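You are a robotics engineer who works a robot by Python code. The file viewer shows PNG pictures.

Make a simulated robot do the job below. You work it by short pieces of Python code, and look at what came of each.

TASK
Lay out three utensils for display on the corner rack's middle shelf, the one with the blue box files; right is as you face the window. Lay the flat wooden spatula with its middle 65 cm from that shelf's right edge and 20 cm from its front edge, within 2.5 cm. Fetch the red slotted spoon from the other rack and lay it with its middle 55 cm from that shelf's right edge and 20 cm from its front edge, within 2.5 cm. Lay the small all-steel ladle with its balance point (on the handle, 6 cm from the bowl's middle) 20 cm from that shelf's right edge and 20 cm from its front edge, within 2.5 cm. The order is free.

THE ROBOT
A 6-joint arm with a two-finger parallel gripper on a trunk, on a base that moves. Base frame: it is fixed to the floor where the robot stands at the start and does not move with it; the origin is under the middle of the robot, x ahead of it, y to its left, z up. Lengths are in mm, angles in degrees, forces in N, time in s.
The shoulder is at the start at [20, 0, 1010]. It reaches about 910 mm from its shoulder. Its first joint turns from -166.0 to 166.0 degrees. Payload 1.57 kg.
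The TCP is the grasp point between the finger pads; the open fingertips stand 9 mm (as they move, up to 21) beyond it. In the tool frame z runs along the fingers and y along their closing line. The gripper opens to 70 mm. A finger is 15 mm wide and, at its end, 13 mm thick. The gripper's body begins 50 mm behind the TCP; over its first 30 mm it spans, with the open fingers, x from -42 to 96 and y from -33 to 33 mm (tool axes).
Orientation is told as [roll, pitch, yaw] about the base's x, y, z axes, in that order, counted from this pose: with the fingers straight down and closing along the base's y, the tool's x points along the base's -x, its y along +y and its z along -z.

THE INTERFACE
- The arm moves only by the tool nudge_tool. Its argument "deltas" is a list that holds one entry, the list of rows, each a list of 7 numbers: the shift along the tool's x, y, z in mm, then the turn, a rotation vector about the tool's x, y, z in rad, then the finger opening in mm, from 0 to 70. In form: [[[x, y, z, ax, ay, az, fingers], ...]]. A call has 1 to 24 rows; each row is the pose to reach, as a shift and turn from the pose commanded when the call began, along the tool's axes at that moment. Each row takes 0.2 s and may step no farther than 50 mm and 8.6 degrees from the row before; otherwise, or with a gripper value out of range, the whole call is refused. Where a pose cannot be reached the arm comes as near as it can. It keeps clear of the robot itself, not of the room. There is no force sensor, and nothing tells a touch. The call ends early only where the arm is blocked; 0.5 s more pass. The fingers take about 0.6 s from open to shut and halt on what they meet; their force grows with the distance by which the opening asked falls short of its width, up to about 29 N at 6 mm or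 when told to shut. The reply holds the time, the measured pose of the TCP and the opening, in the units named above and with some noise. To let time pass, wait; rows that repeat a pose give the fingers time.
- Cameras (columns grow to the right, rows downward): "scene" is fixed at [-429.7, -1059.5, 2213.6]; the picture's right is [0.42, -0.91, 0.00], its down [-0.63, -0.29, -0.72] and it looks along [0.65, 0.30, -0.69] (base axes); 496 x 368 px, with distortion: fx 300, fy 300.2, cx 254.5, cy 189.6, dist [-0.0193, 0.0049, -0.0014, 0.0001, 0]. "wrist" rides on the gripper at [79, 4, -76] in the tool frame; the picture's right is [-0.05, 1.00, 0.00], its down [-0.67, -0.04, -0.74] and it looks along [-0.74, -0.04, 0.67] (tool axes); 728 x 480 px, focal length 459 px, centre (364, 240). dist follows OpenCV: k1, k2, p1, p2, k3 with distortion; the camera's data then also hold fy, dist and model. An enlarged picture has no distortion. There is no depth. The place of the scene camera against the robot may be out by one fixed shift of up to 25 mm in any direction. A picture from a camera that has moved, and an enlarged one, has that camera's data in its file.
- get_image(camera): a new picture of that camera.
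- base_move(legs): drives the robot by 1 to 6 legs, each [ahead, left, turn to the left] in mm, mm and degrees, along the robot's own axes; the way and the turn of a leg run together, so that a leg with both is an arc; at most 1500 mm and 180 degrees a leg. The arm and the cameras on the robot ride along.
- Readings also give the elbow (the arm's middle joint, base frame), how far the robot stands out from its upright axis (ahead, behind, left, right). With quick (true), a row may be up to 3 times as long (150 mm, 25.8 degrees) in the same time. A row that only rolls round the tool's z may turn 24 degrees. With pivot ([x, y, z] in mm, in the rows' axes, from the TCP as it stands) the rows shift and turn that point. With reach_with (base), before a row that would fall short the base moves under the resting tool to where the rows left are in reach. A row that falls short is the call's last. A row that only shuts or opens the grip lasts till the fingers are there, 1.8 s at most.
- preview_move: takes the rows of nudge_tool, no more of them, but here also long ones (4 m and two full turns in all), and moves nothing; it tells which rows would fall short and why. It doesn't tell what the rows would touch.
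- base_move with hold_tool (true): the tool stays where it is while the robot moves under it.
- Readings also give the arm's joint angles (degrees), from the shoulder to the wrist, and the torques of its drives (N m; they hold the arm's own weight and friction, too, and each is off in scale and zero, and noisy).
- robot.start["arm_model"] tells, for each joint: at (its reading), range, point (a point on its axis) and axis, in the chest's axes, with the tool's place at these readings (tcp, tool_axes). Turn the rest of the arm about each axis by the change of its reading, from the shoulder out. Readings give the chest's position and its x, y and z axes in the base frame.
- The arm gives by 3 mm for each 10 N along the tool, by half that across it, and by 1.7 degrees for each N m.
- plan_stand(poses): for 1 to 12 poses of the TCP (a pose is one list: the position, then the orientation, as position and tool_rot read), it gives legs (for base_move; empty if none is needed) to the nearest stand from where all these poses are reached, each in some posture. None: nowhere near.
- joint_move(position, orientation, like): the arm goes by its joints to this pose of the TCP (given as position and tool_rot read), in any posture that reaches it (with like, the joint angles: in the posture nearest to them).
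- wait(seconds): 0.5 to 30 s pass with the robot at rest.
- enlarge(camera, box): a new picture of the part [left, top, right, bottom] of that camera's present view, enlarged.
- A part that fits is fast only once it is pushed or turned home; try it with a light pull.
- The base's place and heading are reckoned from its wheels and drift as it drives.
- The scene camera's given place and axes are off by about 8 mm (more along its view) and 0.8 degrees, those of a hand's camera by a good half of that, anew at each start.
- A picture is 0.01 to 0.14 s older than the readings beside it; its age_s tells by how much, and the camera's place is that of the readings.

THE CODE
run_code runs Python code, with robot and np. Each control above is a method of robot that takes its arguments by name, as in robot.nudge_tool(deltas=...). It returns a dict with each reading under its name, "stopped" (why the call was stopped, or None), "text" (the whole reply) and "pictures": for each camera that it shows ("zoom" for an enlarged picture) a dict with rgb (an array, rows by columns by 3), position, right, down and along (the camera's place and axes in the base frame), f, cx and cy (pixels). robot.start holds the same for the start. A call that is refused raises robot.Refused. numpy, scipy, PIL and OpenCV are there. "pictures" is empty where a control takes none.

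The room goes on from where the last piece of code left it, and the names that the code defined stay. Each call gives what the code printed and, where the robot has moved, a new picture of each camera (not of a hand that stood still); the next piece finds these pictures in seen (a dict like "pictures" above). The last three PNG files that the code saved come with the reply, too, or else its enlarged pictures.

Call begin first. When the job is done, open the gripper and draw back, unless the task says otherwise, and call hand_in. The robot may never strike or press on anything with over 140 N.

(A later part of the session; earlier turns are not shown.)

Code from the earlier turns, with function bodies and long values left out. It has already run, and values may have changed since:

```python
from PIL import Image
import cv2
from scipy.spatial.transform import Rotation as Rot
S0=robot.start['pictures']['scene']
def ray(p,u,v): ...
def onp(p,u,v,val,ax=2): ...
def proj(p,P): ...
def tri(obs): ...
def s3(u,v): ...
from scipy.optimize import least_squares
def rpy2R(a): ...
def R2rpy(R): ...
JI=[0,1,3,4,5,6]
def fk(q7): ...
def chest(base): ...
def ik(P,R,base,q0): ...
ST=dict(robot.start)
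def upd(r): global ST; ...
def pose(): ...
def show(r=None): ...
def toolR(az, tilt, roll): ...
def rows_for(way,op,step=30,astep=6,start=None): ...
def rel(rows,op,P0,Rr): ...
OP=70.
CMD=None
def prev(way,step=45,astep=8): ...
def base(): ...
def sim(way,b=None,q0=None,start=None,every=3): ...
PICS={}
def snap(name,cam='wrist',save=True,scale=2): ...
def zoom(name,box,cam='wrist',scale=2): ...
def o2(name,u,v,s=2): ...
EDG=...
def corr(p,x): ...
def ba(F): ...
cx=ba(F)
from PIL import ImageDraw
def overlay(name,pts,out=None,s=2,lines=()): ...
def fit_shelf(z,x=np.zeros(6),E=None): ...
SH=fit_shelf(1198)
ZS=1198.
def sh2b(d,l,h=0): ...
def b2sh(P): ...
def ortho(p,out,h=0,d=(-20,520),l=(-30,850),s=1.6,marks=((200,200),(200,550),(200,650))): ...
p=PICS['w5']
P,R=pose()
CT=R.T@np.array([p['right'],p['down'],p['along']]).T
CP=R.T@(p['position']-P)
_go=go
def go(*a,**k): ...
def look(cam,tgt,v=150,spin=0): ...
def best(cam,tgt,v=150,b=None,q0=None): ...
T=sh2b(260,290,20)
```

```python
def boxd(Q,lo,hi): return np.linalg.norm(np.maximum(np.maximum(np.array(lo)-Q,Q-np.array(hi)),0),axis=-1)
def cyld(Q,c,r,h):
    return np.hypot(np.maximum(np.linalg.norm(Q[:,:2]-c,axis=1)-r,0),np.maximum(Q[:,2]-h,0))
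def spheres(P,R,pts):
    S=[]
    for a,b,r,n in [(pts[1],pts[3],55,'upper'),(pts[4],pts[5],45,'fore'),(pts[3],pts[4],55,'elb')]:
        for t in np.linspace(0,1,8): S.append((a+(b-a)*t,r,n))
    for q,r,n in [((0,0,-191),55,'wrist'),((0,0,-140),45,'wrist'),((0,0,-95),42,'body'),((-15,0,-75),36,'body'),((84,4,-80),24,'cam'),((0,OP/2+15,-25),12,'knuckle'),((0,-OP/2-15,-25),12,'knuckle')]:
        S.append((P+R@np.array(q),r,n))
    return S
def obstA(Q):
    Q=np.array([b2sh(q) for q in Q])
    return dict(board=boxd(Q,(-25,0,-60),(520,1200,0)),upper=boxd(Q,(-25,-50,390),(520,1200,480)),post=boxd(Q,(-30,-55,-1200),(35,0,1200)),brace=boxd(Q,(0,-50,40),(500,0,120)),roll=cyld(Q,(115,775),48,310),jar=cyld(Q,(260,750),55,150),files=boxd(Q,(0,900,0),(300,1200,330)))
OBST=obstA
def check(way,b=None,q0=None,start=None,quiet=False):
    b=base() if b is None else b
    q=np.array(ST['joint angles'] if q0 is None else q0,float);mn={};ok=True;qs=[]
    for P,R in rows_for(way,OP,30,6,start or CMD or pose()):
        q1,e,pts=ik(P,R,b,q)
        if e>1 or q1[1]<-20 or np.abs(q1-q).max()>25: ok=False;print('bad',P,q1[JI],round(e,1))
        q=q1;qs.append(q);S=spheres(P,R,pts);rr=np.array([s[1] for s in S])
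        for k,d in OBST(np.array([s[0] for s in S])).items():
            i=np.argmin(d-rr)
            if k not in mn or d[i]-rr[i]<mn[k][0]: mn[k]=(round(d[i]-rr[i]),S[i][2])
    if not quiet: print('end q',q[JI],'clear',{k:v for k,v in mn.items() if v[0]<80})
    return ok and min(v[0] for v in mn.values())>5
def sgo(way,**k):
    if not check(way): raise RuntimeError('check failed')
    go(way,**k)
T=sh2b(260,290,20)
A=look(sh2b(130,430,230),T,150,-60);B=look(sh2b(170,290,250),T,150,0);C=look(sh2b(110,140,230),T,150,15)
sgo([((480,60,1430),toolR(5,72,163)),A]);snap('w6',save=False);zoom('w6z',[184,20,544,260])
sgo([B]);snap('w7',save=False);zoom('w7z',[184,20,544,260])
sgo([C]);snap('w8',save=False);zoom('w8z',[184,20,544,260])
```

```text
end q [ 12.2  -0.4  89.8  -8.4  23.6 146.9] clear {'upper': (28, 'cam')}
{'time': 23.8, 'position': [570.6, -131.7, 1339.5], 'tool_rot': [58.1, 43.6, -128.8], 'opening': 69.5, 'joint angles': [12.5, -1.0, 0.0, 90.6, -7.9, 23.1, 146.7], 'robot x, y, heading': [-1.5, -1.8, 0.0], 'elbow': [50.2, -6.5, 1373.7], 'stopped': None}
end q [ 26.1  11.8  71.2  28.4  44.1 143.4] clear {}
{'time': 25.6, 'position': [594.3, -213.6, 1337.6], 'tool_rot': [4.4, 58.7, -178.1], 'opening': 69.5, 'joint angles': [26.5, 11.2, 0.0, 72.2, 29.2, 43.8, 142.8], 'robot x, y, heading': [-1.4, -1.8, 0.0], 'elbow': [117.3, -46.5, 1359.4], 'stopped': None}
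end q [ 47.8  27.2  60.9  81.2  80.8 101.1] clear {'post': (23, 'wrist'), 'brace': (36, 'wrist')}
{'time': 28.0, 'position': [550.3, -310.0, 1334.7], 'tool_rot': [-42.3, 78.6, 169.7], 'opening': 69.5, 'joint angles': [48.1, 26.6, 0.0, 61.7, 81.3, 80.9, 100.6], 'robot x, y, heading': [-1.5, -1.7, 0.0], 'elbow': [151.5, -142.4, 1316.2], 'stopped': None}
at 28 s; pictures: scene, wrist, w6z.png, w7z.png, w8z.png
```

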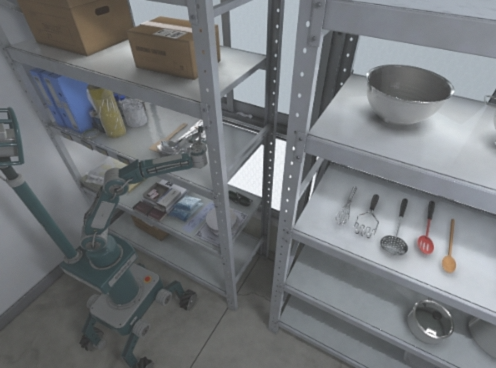

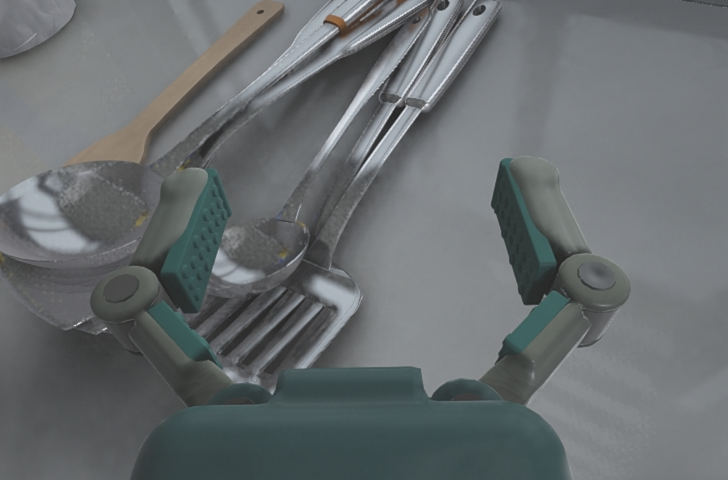

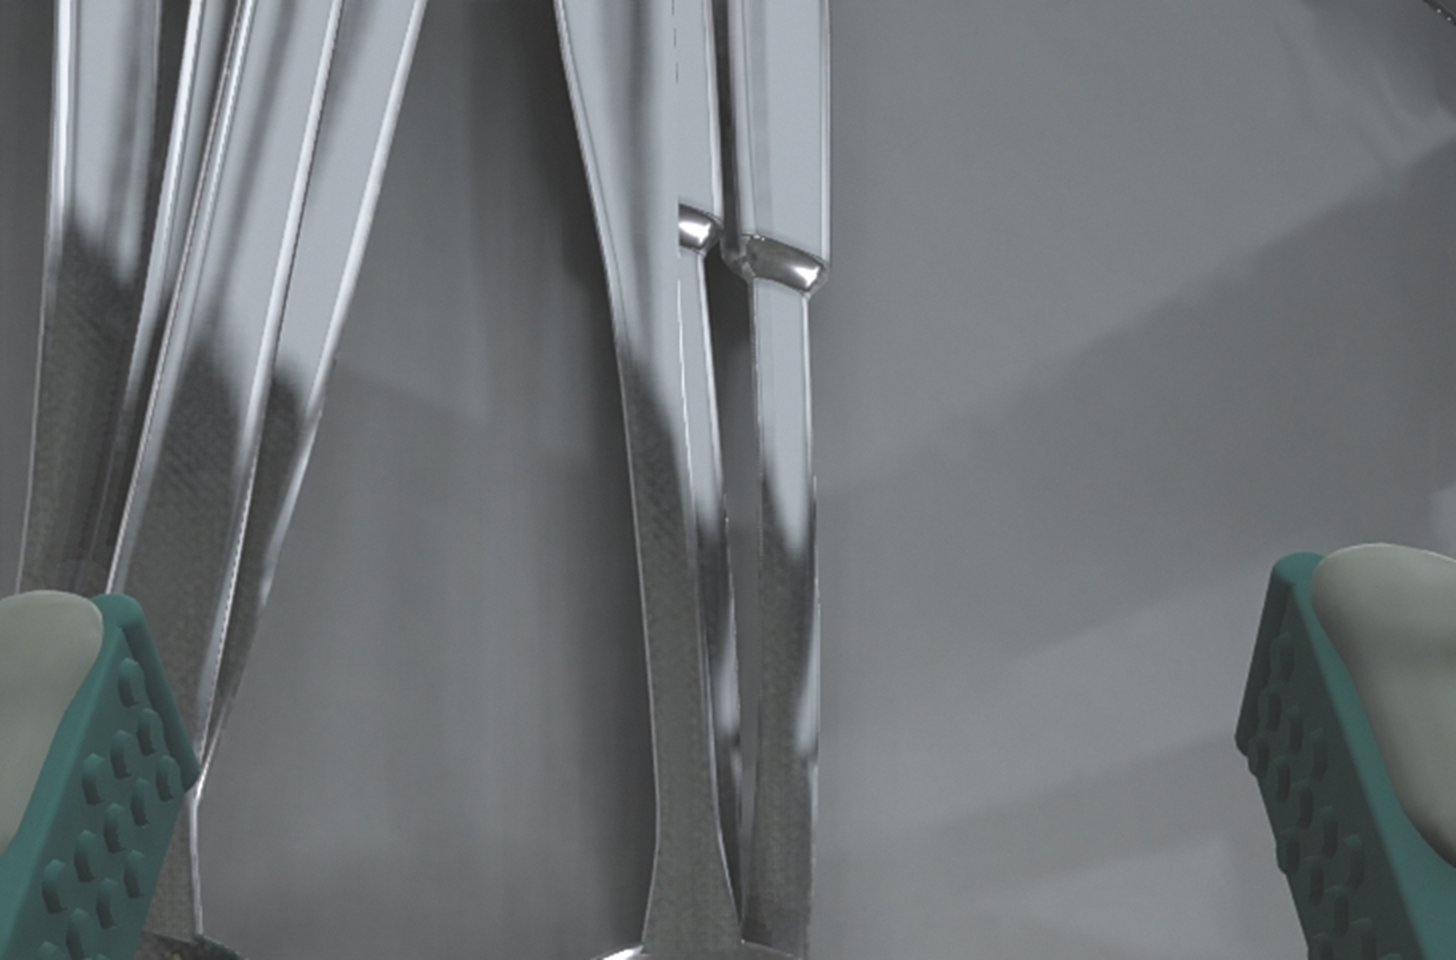

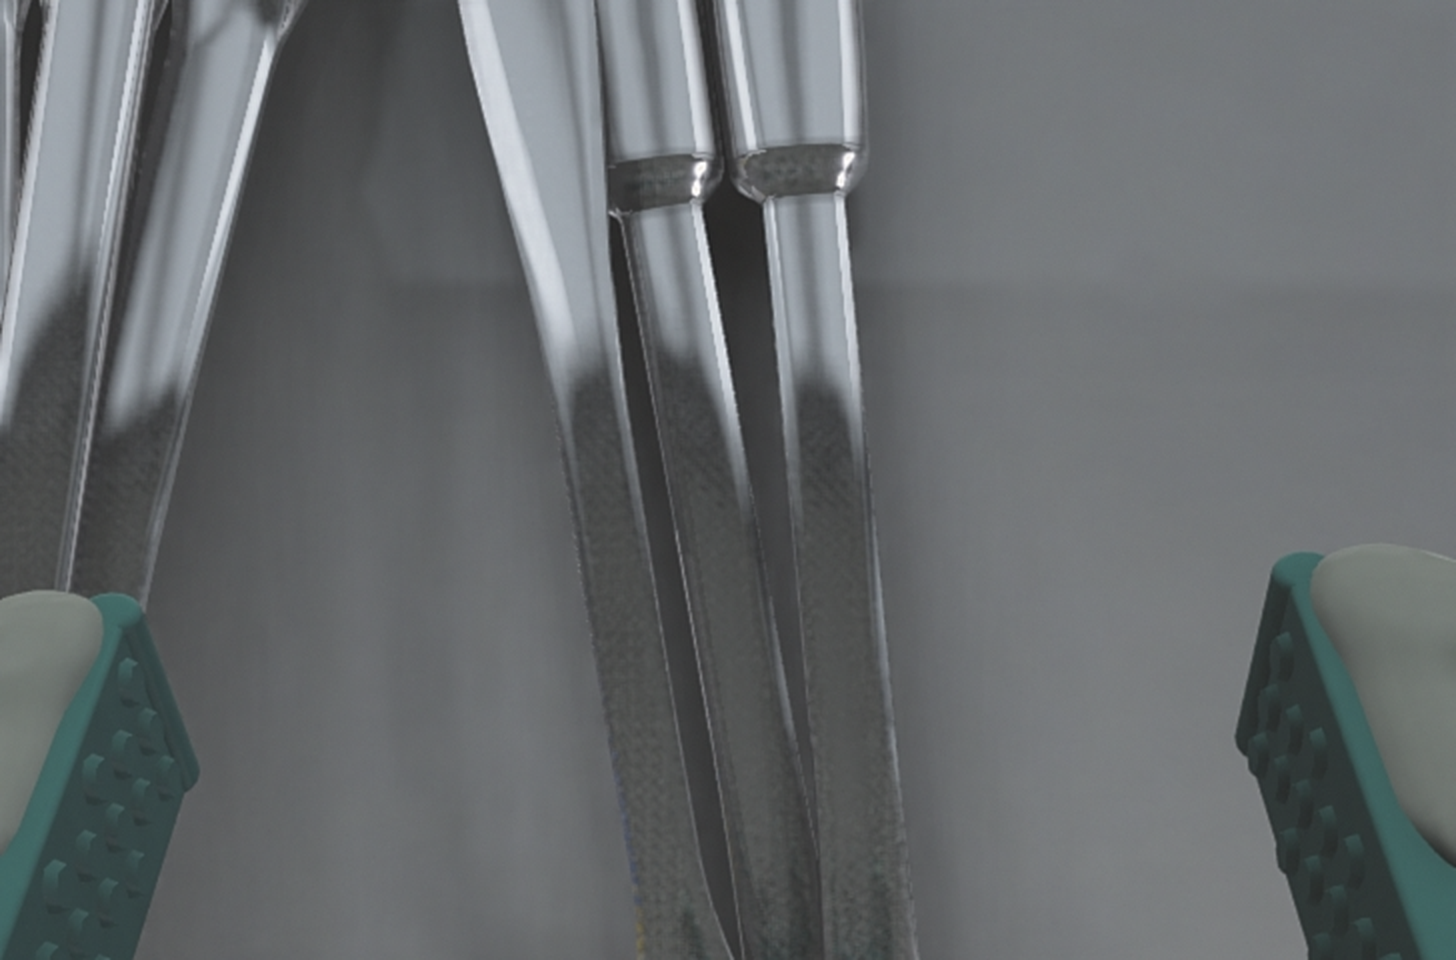

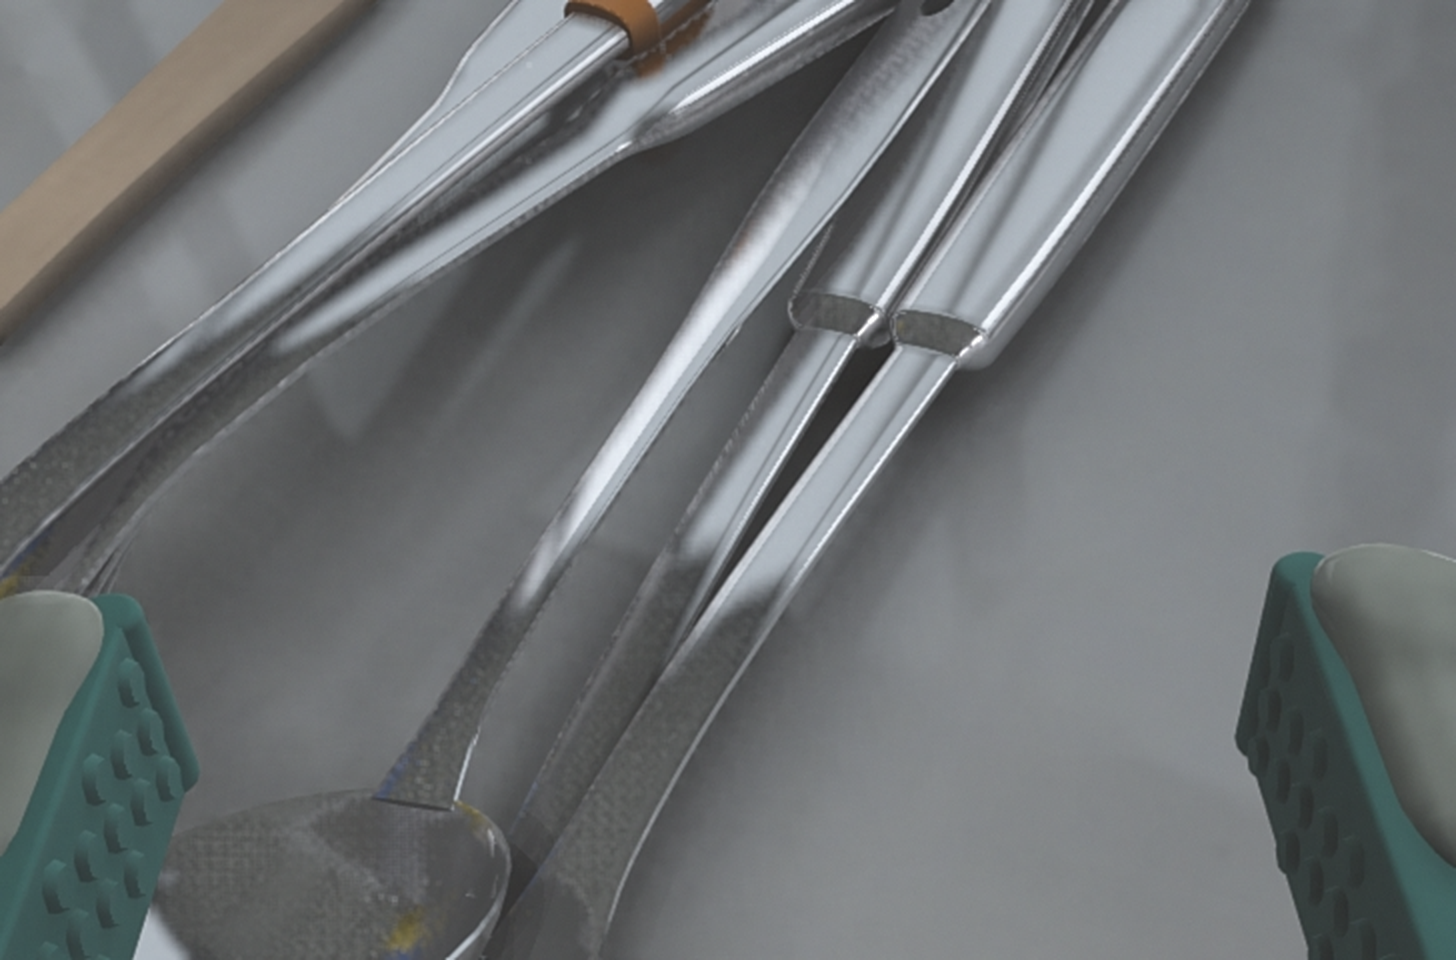

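```python
def curve3(n1,c1,n2,c2,x=np.zeros(6)):
    c2=np.array(c2,float);t=np.linspace(0,len(c2)-1,400);cc=np.c_[np.interp(t,range(len(c2)),c2[:,0]),np.interp(t,range(len(c2)),c2[:,1])]
    out=[]
    for u,v in c1:
        p,a,b=o2(n1,u,v);p=corr(p,x);bestv=None
        for uu,vv in cc:
            p2,a2,b2=o2(n2,uu,vv);P,e=tri([(p,a,b),(corr(p2,x),a2,b2)])
            if bestv is None or e[0]<bestv[1]: bestv=(P,e[0])
        out.append(np.r_[b2sh(bestv[0]),bestv[1]])
    return np.array(out)
CV={'ladL':([(460,0),(503,200),(553,400),(588,600),(620,800),(638,950)],[(380,795),(450,695),(520,575),(600,455),(700,300),(800,125),(890,0)],[(556,0),(605,260),(635,480),(655,700),(658,830),(643,940)]),
'ladR':([(596,0),(607,200),(628,400),(660,600),(692,800),(730,950)],[(457,800),(480,715),(540,615),(620,485),(740,325),(830,215),(900,140),(990,0)],[(675,0),(680,260),(690,480),(708,700),(720,830),(742,940)]),
't1L':([(622,215),(665,480),(705,720),(742,950)],[(810,310),(797,330),(690,510),(590,690),(510,835)],None),
't1R':([(702,205),(750,490),(800,740)],[(860,330),(853,340),(760,510),(680,640)],[(700,255),(724,500),(742,800)]),
't2L':([(765,200),(790,480),(808,720),(822,950)],[(900,335),(895,345),(790,490),(680,645),(590,810)],[(752,280),(758,500),(757,750),(745,930)]),
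't2R':([(845,195),(872,480),(890,720),(917,950)],[(960,355),(955,362),(850,520),(760,645),(660,810),(615,900)],[(808,295),(815,500),(818,750),(808,950)])}
for k,(a,b,c) in CV.items():
    print(k);o=curve3('w7z',a,'w8z',b)
    if c: o=np.c_[o,curve3('w7z',a,'w6z',c)]
    print(o)
for n in ['w6','w7','w8']:
    im=Image.fromarray(PICS[n]['rgb']);im.resize((1456,960),Image.LANCZOS).save(n+'.png')
```

```text
ladL
[[330.1 324.6  25.2   0.1 337.2 326.2  15.5   0. ]
 [300.4 318.2  25.5   0.1 304.  319.   19.6   0. ]
 [270.7 310.8  28.9   0.  274.7 311.7  20.7   0. ]
 [243.8 306.   30.1   0.  246.4 306.6  22.5   0.1]
 [218.6 301.8  30.2   0.  220.2 302.2  23.1   0. ]
 [200.5 299.5  28.9   0.  201.6 300.   21.4   0. ]]
ladR
[[328.4 306.2  27.1   0.1 333.8 306.8  20.1   0.1]
 [298.1 304.3  29.2   0.1 302.4 304.8  22.2   0.1]
 [269.7 301.1  31.1   0.1 273.4 301.7  23.2   0. ]
 [242.6 296.9  33.4   0.  246.1 297.4  23.4   0. ]
 [217.9 293.   33.    0.  219.9 293.3  24.3   0. ]
 [199.8 288.5  33.3   0.  201.1 288.6  24.4   0. ]]
t1L
[[302.4 303.   18.3   0. ]
 [264.5 297.1  18.1   0. ]
 [232.2 291.8  17.    0. ]
 [202.5 287.1  15.2   0. ]]
t1R
[[303.5 292.2  18.9   0.  309.2 292.4   9.2   0. ]
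 [263.3 285.9  17.6   0.  265.8 285.8  11.6   0. ]
 [230.1 278.7  24.    2.6 231.4 279.3   9.9   0. ]]
t2L
[[303.1 283.7  20.7   0.  308.7 283.5  11.4   0. ]
 [262.8 280.7  21.9   0.  266.5 280.4  13.    0.1]
 [230.9 278.7  21.6   0.  233.1 278.4  13.4   0. ]
 [203.3 276.6  17.5   1.3 202.9 276.8  11.6   0. ]]
t2R
[[304.3 272.9  19.9   0.  308.9 272.4  12.1   0. ]
 [263.6 270.   19.9   0.1 266.1 269.5  13.9   0.1]
 [231.3 268.2  19.7   0.  232.5 267.8  15.1   0.1]
 [202.  265.2  17.8   0.  203.  264.5  11.2   0. ]]
at 28 s; pictures: w6.png, w7.png, w8.png
```

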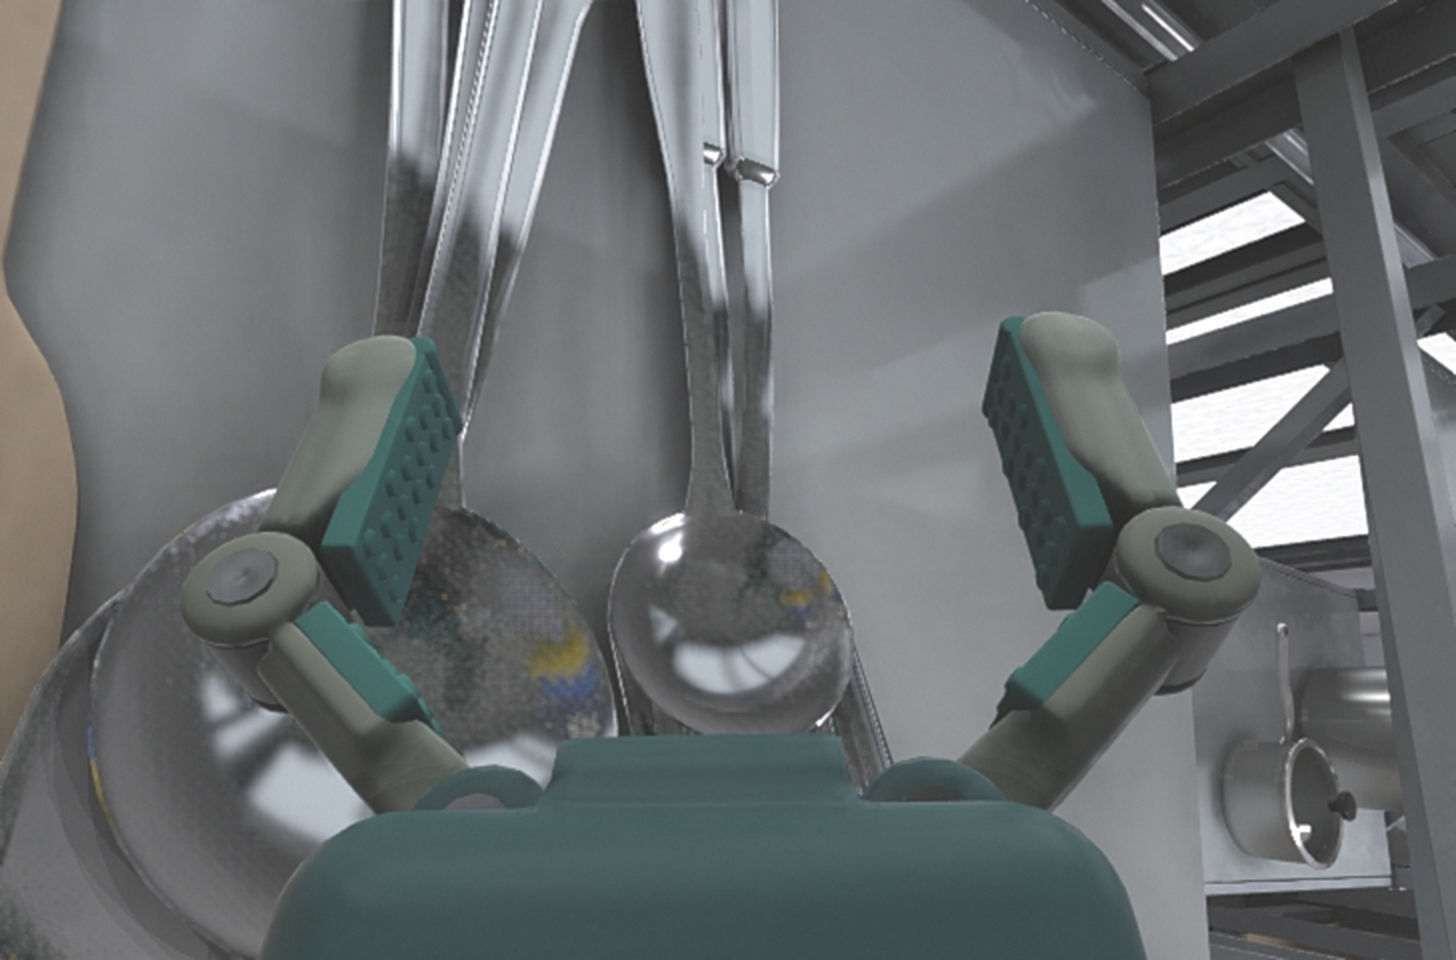

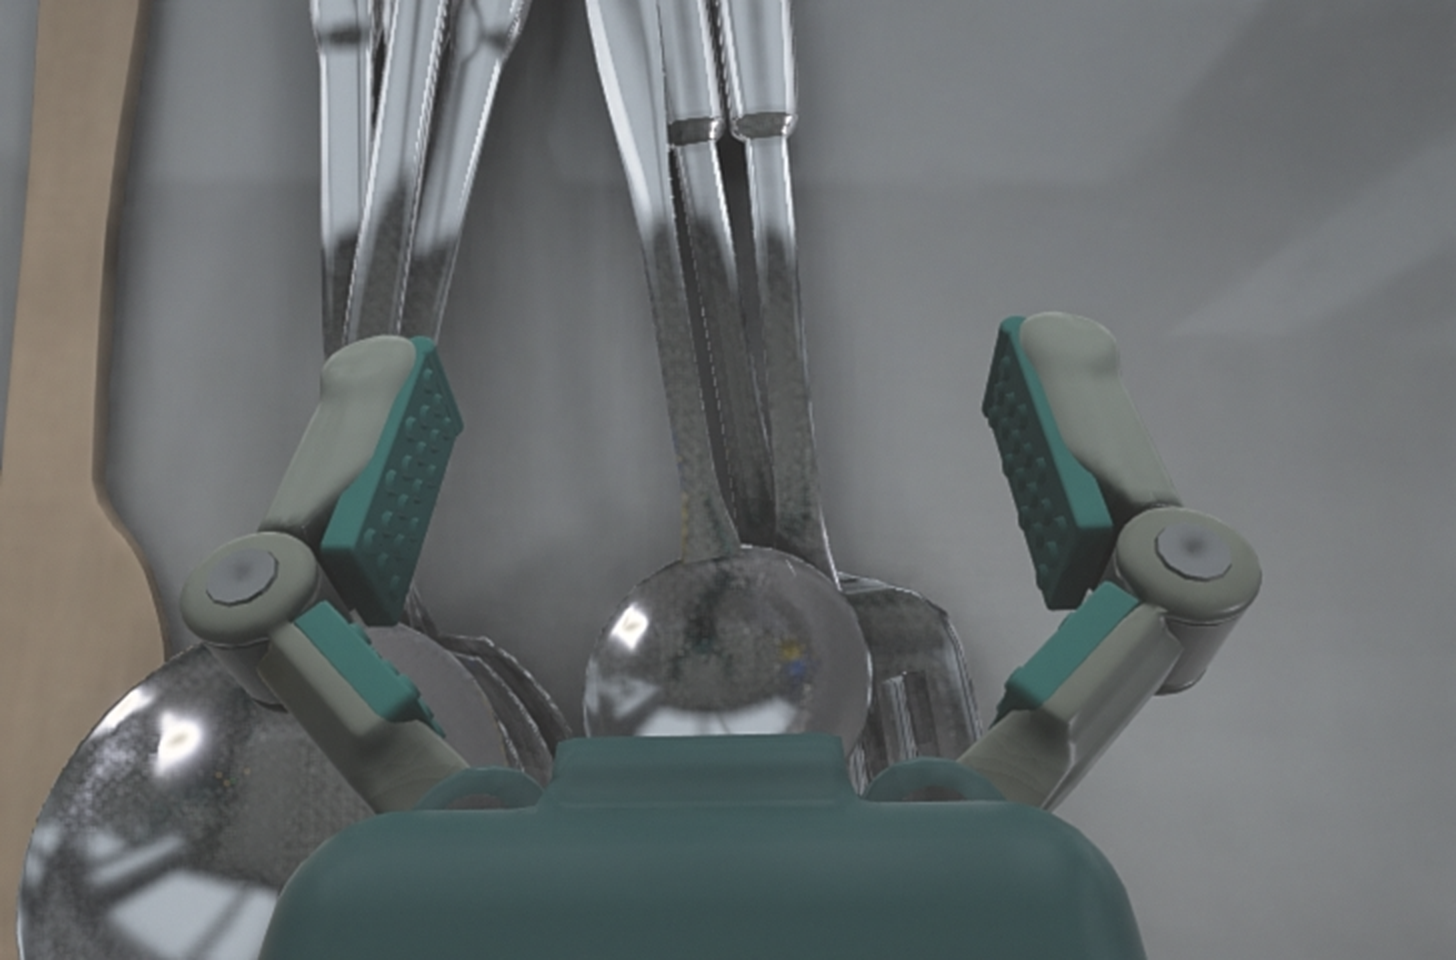

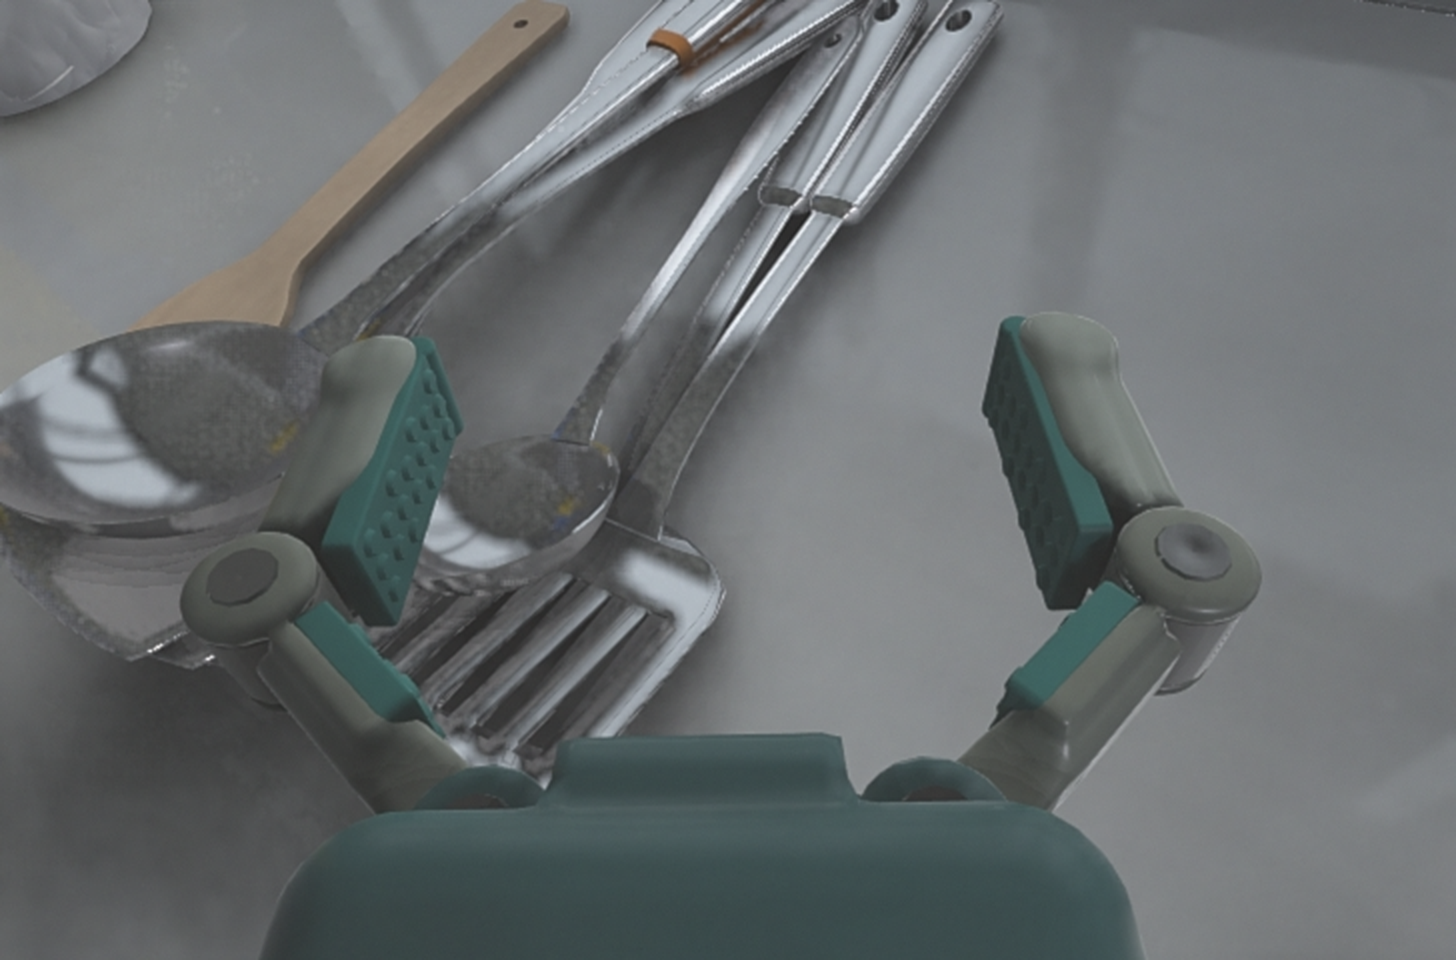

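```python
sgo([look(sh2b(150,290,250),T,200,0)])
robot.wait(seconds=1)
for i in range(4):
    r=robot.get_image(camera='wrist');p=r['pictures']['wrist']
    print(r.get('position'),r.get('tool_rot'),p['position'],np.round(p['along'],4).tolist(),np.round(p['right'],4).tolist())
r=upd(robot.wait(seconds=.5));print(r['text'],CMD[0],R2rpy(CMD[1]))
def grip(op,n=4):
    global OP
    OP=op;r=upd(robot.nudge_tool(deltas=[[[0,0,0,0,0,0,float(op)]]*n]));return r['opening']
snap('w9',save=False)
ims=[]
for op in [70,45,25,10,0]:
    o=grip(op);p=zoom('f%d'%op,[184,60,544,300]);print(op,o,ST['position'])
    ims.append(p['rgb'])
Image.fromarray(np.vstack([np.hstack(ims[1:3]),np.hstack(ims[3:5])])).save('fing.png')
```

```text
end q [ 26.9   8.5  79.5  43.8  32.7 129.1] clear {'post': (51, 'wrist'), 'brace': (65, 'wrist')}
{'time': 30.5, 'position': [594.4, -215.0, 1343.6], 'tool_rot': [7.6, 68.7, -175.0], 'opening': 69.5, 'joint angles': [27.4, 8.0, 0.0, 80.1, 44.5, 32.9, 128.3], 'robot x, y, heading': [-1.5, -1.8, 0.0], 'elbow': [98.6, -39.9, 1363.9], 'stopped': None}
None None [ 550.4 -212.4 1446.4] [0.3533, -0.0202, -0.9353] [-0.0578, -0.9984, -0.0003]
None None [ 550.4 -212.4 1446.4] [0.3533, -0.0202, -0.9353] [-0.0578, -0.9984, -0.0003]
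None None [ 550.4 -212.4 1446.4] [0.3533, -0.0202, -0.9353] [-0.0578, -0.9984, -0.0003]
None None [ 550.4 -212.4 1446.4] [0.3533, -0.0202, -0.9353] [-0.0578, -0.9984, -0.0003]
time: 32.0
position: [594.4, -215.0, 1343.6]
tool_rot: [7.6, 68.7, -175.0]
opening: 69.5
joint angles: [27.4, 8.0, 0.0, 80.1, 44.6, 32.9, 128.3]
joint torques: [-0.74, -15.28, -0.57, -9.51, 0.54, -1.01, 0.0]
elbow: [98.6, -39.9, 1363.9]
robot x, y, heading: [-1.5, -1.8, 0.0]
stands out: [607.0, 325.0, 299.0, 285.0]
chest position: [0.7, -0.8, 1009.4]
chest axes: [[1.0, 0.0, -0.001], [0.0, 1.0, 0.0], [0.001, 0.0, 1.0]] [ 594.5 -213.8 1344.6] [   7.8   68.7 -174.9]
70 69.5 [594.4, -215.0, 1343.6]
45 44.6 [594.9, -215.1, 1343.4]
25 24.8 [594.0, -215.0, 1343.7]
10 9.5 [594.3, -214.6, 1343.5]
0 0.0 [594.7, -215.0, 1343.8]
at 38 s; pictures: scene, wrist, f10.png, f0.png, fing.png
```

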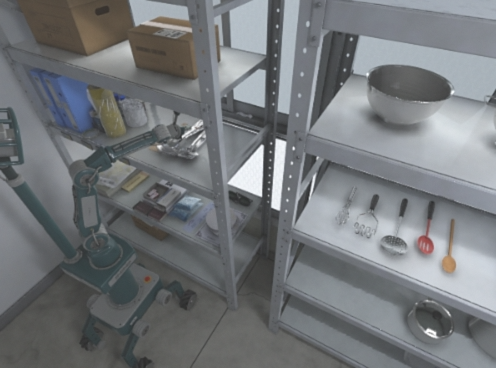

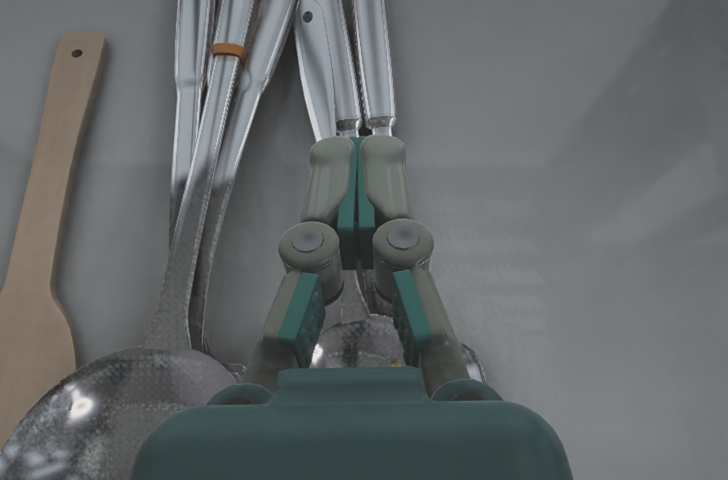

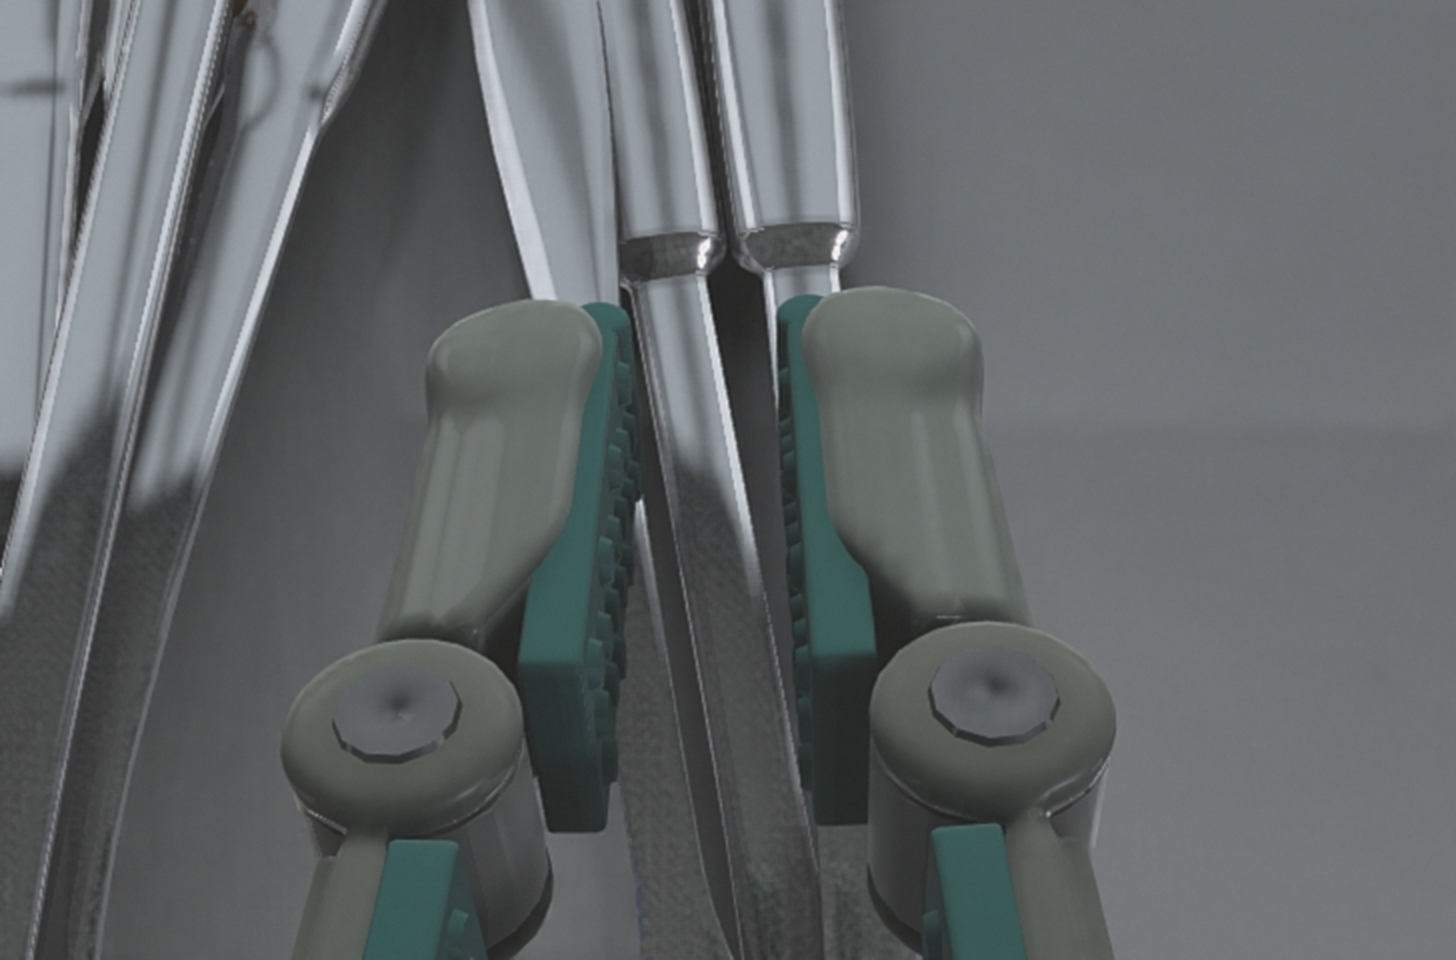

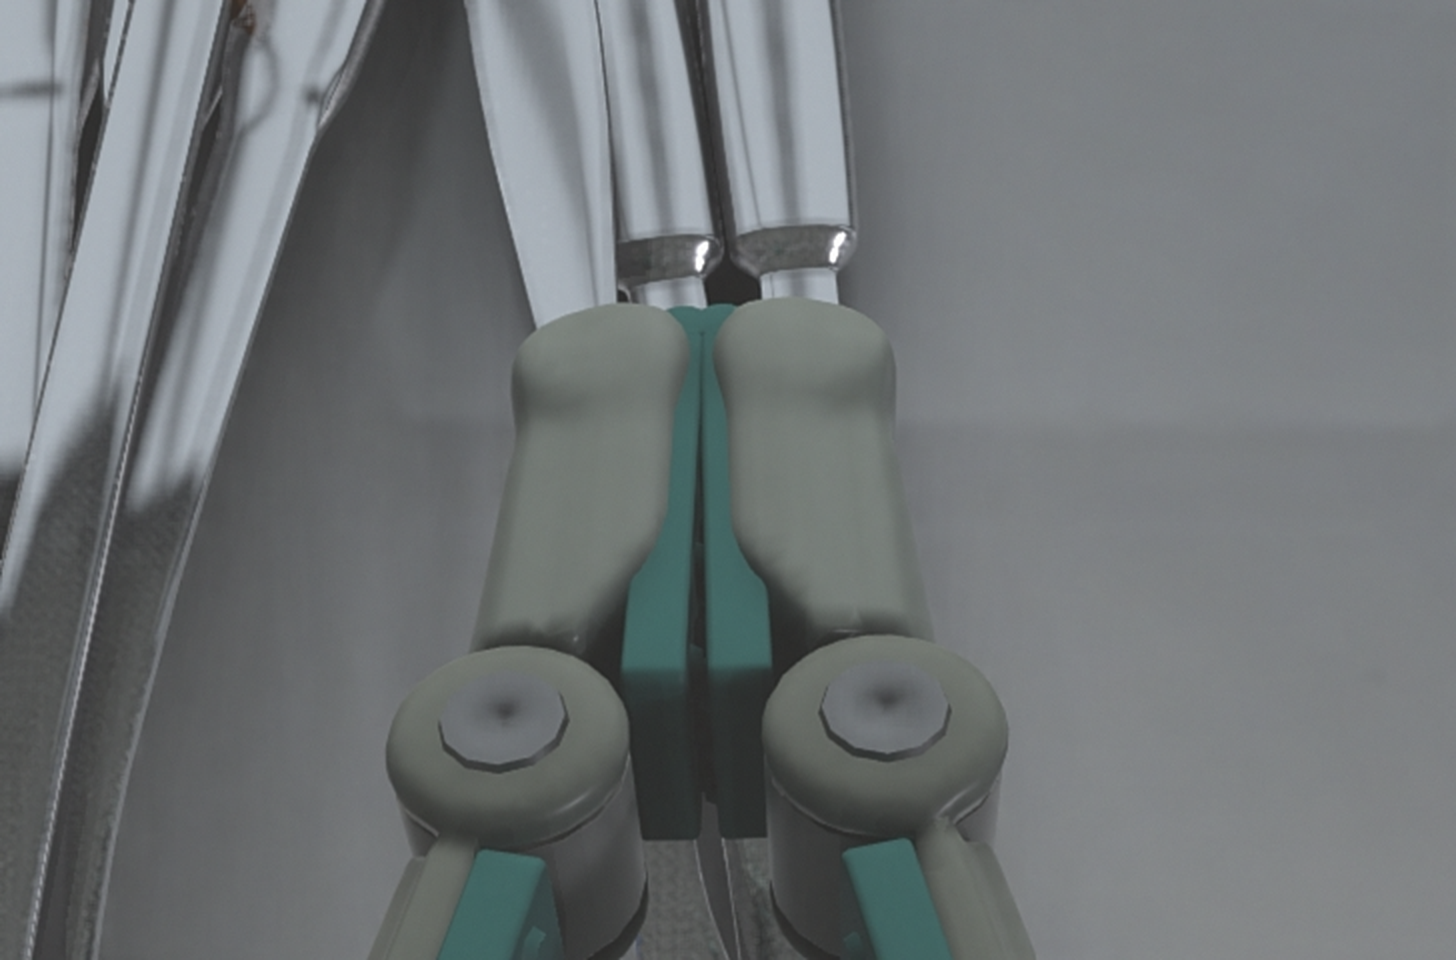

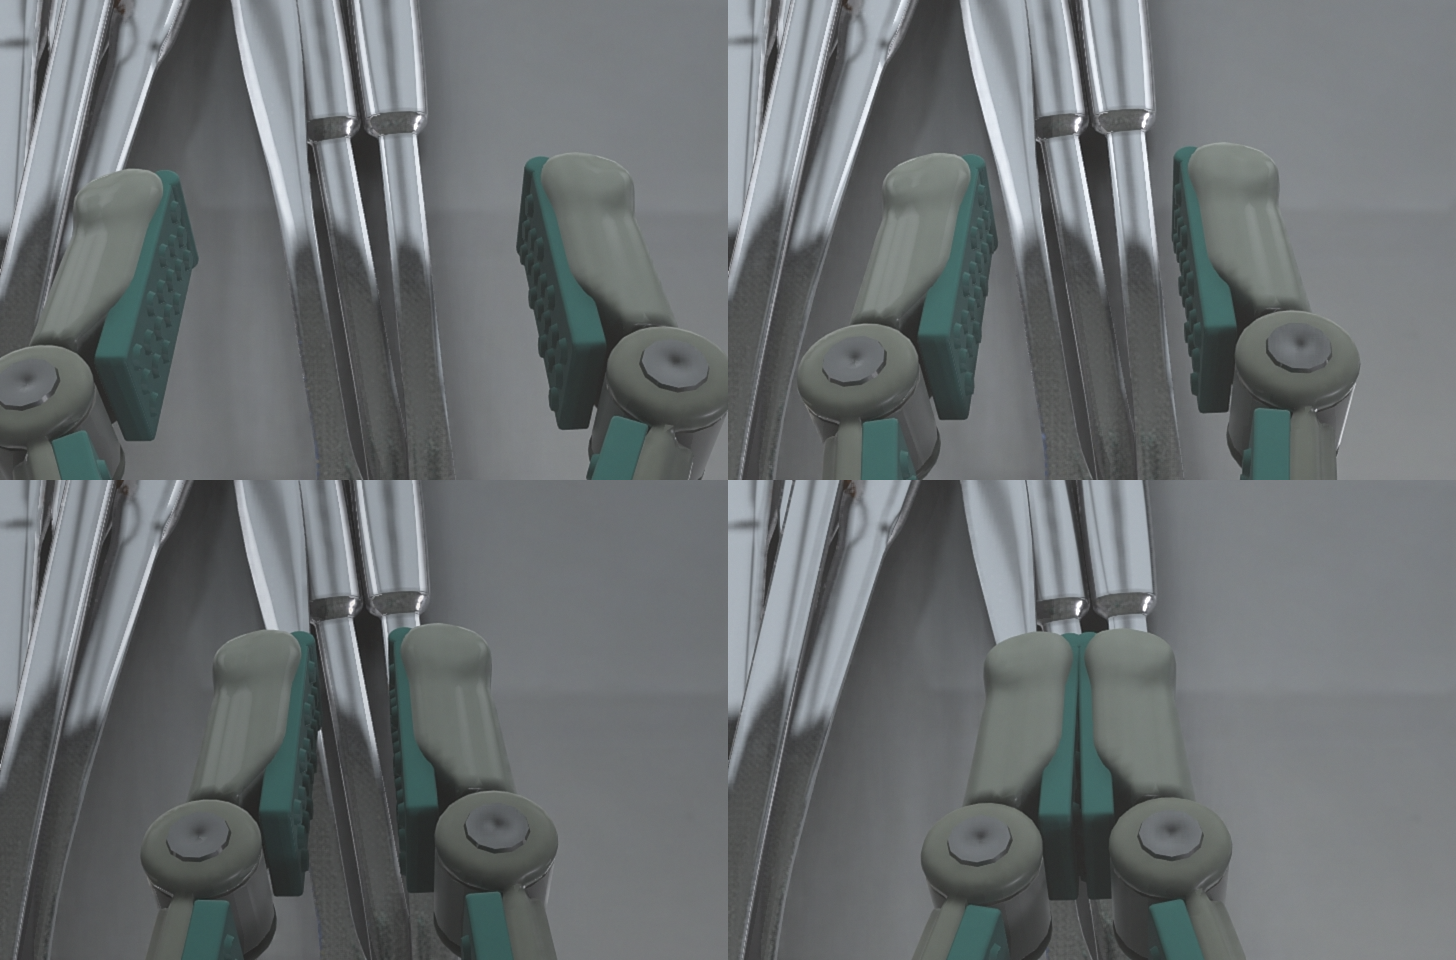

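```python
grip(70)
P,R=np.array([594.4,-215.0,1343.6]),rpy2R([7.6,68.7,-175.0]);p=PICS['w9']
CT=R.T@np.array([p['right'],p['down'],p['along']]).T;CP=R.T@(p['position']-P);print(np.round(CT,4).tolist(),CP)
def tcam(p,x=np.zeros(6)):
    q=dict(p);q['position']=CP;q['right'],q['down'],q['along']=CT.T;return corr(q,x)
for T3 in [(7.5,-34.75,9),(7.5,34.75,9),(-7.5,-34.75,9),(-7.5,34.75,9)]: print(T3,proj(tcam(PICS['w9']),T3)*2+.5,proj(tcam(PICS['w9'],cx),T3)*2+.5,'f70',proj(tcam(PICS['f70']),T3)*2+.5)
print(proj(tcam(PICS['f0']),(7.5,0,20.5))*2+.5,proj(tcam(PICS['f0'],cx),(7.5,0,20.5))*2+.5)
Image.fromarray(PICS['w9']['rgb']).resize((1456,960),Image.LANCZOS).save('w9.png')
Image.fromarray(PICS['f70']['rgb']).resize((1456,960),Image.LANCZOS).save('f70.png')
```

```text
[[-0.0528, -0.6659, -0.7442], [0.9987, -0.037, -0.0376], [-0.0025, -0.7451, 0.6669]] [ 79.9   3.8 -78.1]
(7.5, -34.75, 9) [445.8 357. ] [428.1 323.9] f70 [163.2 473.5]
(7.5, 34.75, 9) [1014.   332.8] [988.1 302.6] f70 [1299.5  425.1]
(-7.5, -34.75, 9) [477.  441.6] [459.8 410. ] f70 [225.5 642.8]
(-7.5, 34.75, 9) [993.9 421.5] [969.6 392.2] f70 [1259.2  602.5]
[724.5 335.6] [684.6 276.6]
at 40 s; pictures: scene, wrist, w9.png, f70.png
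```

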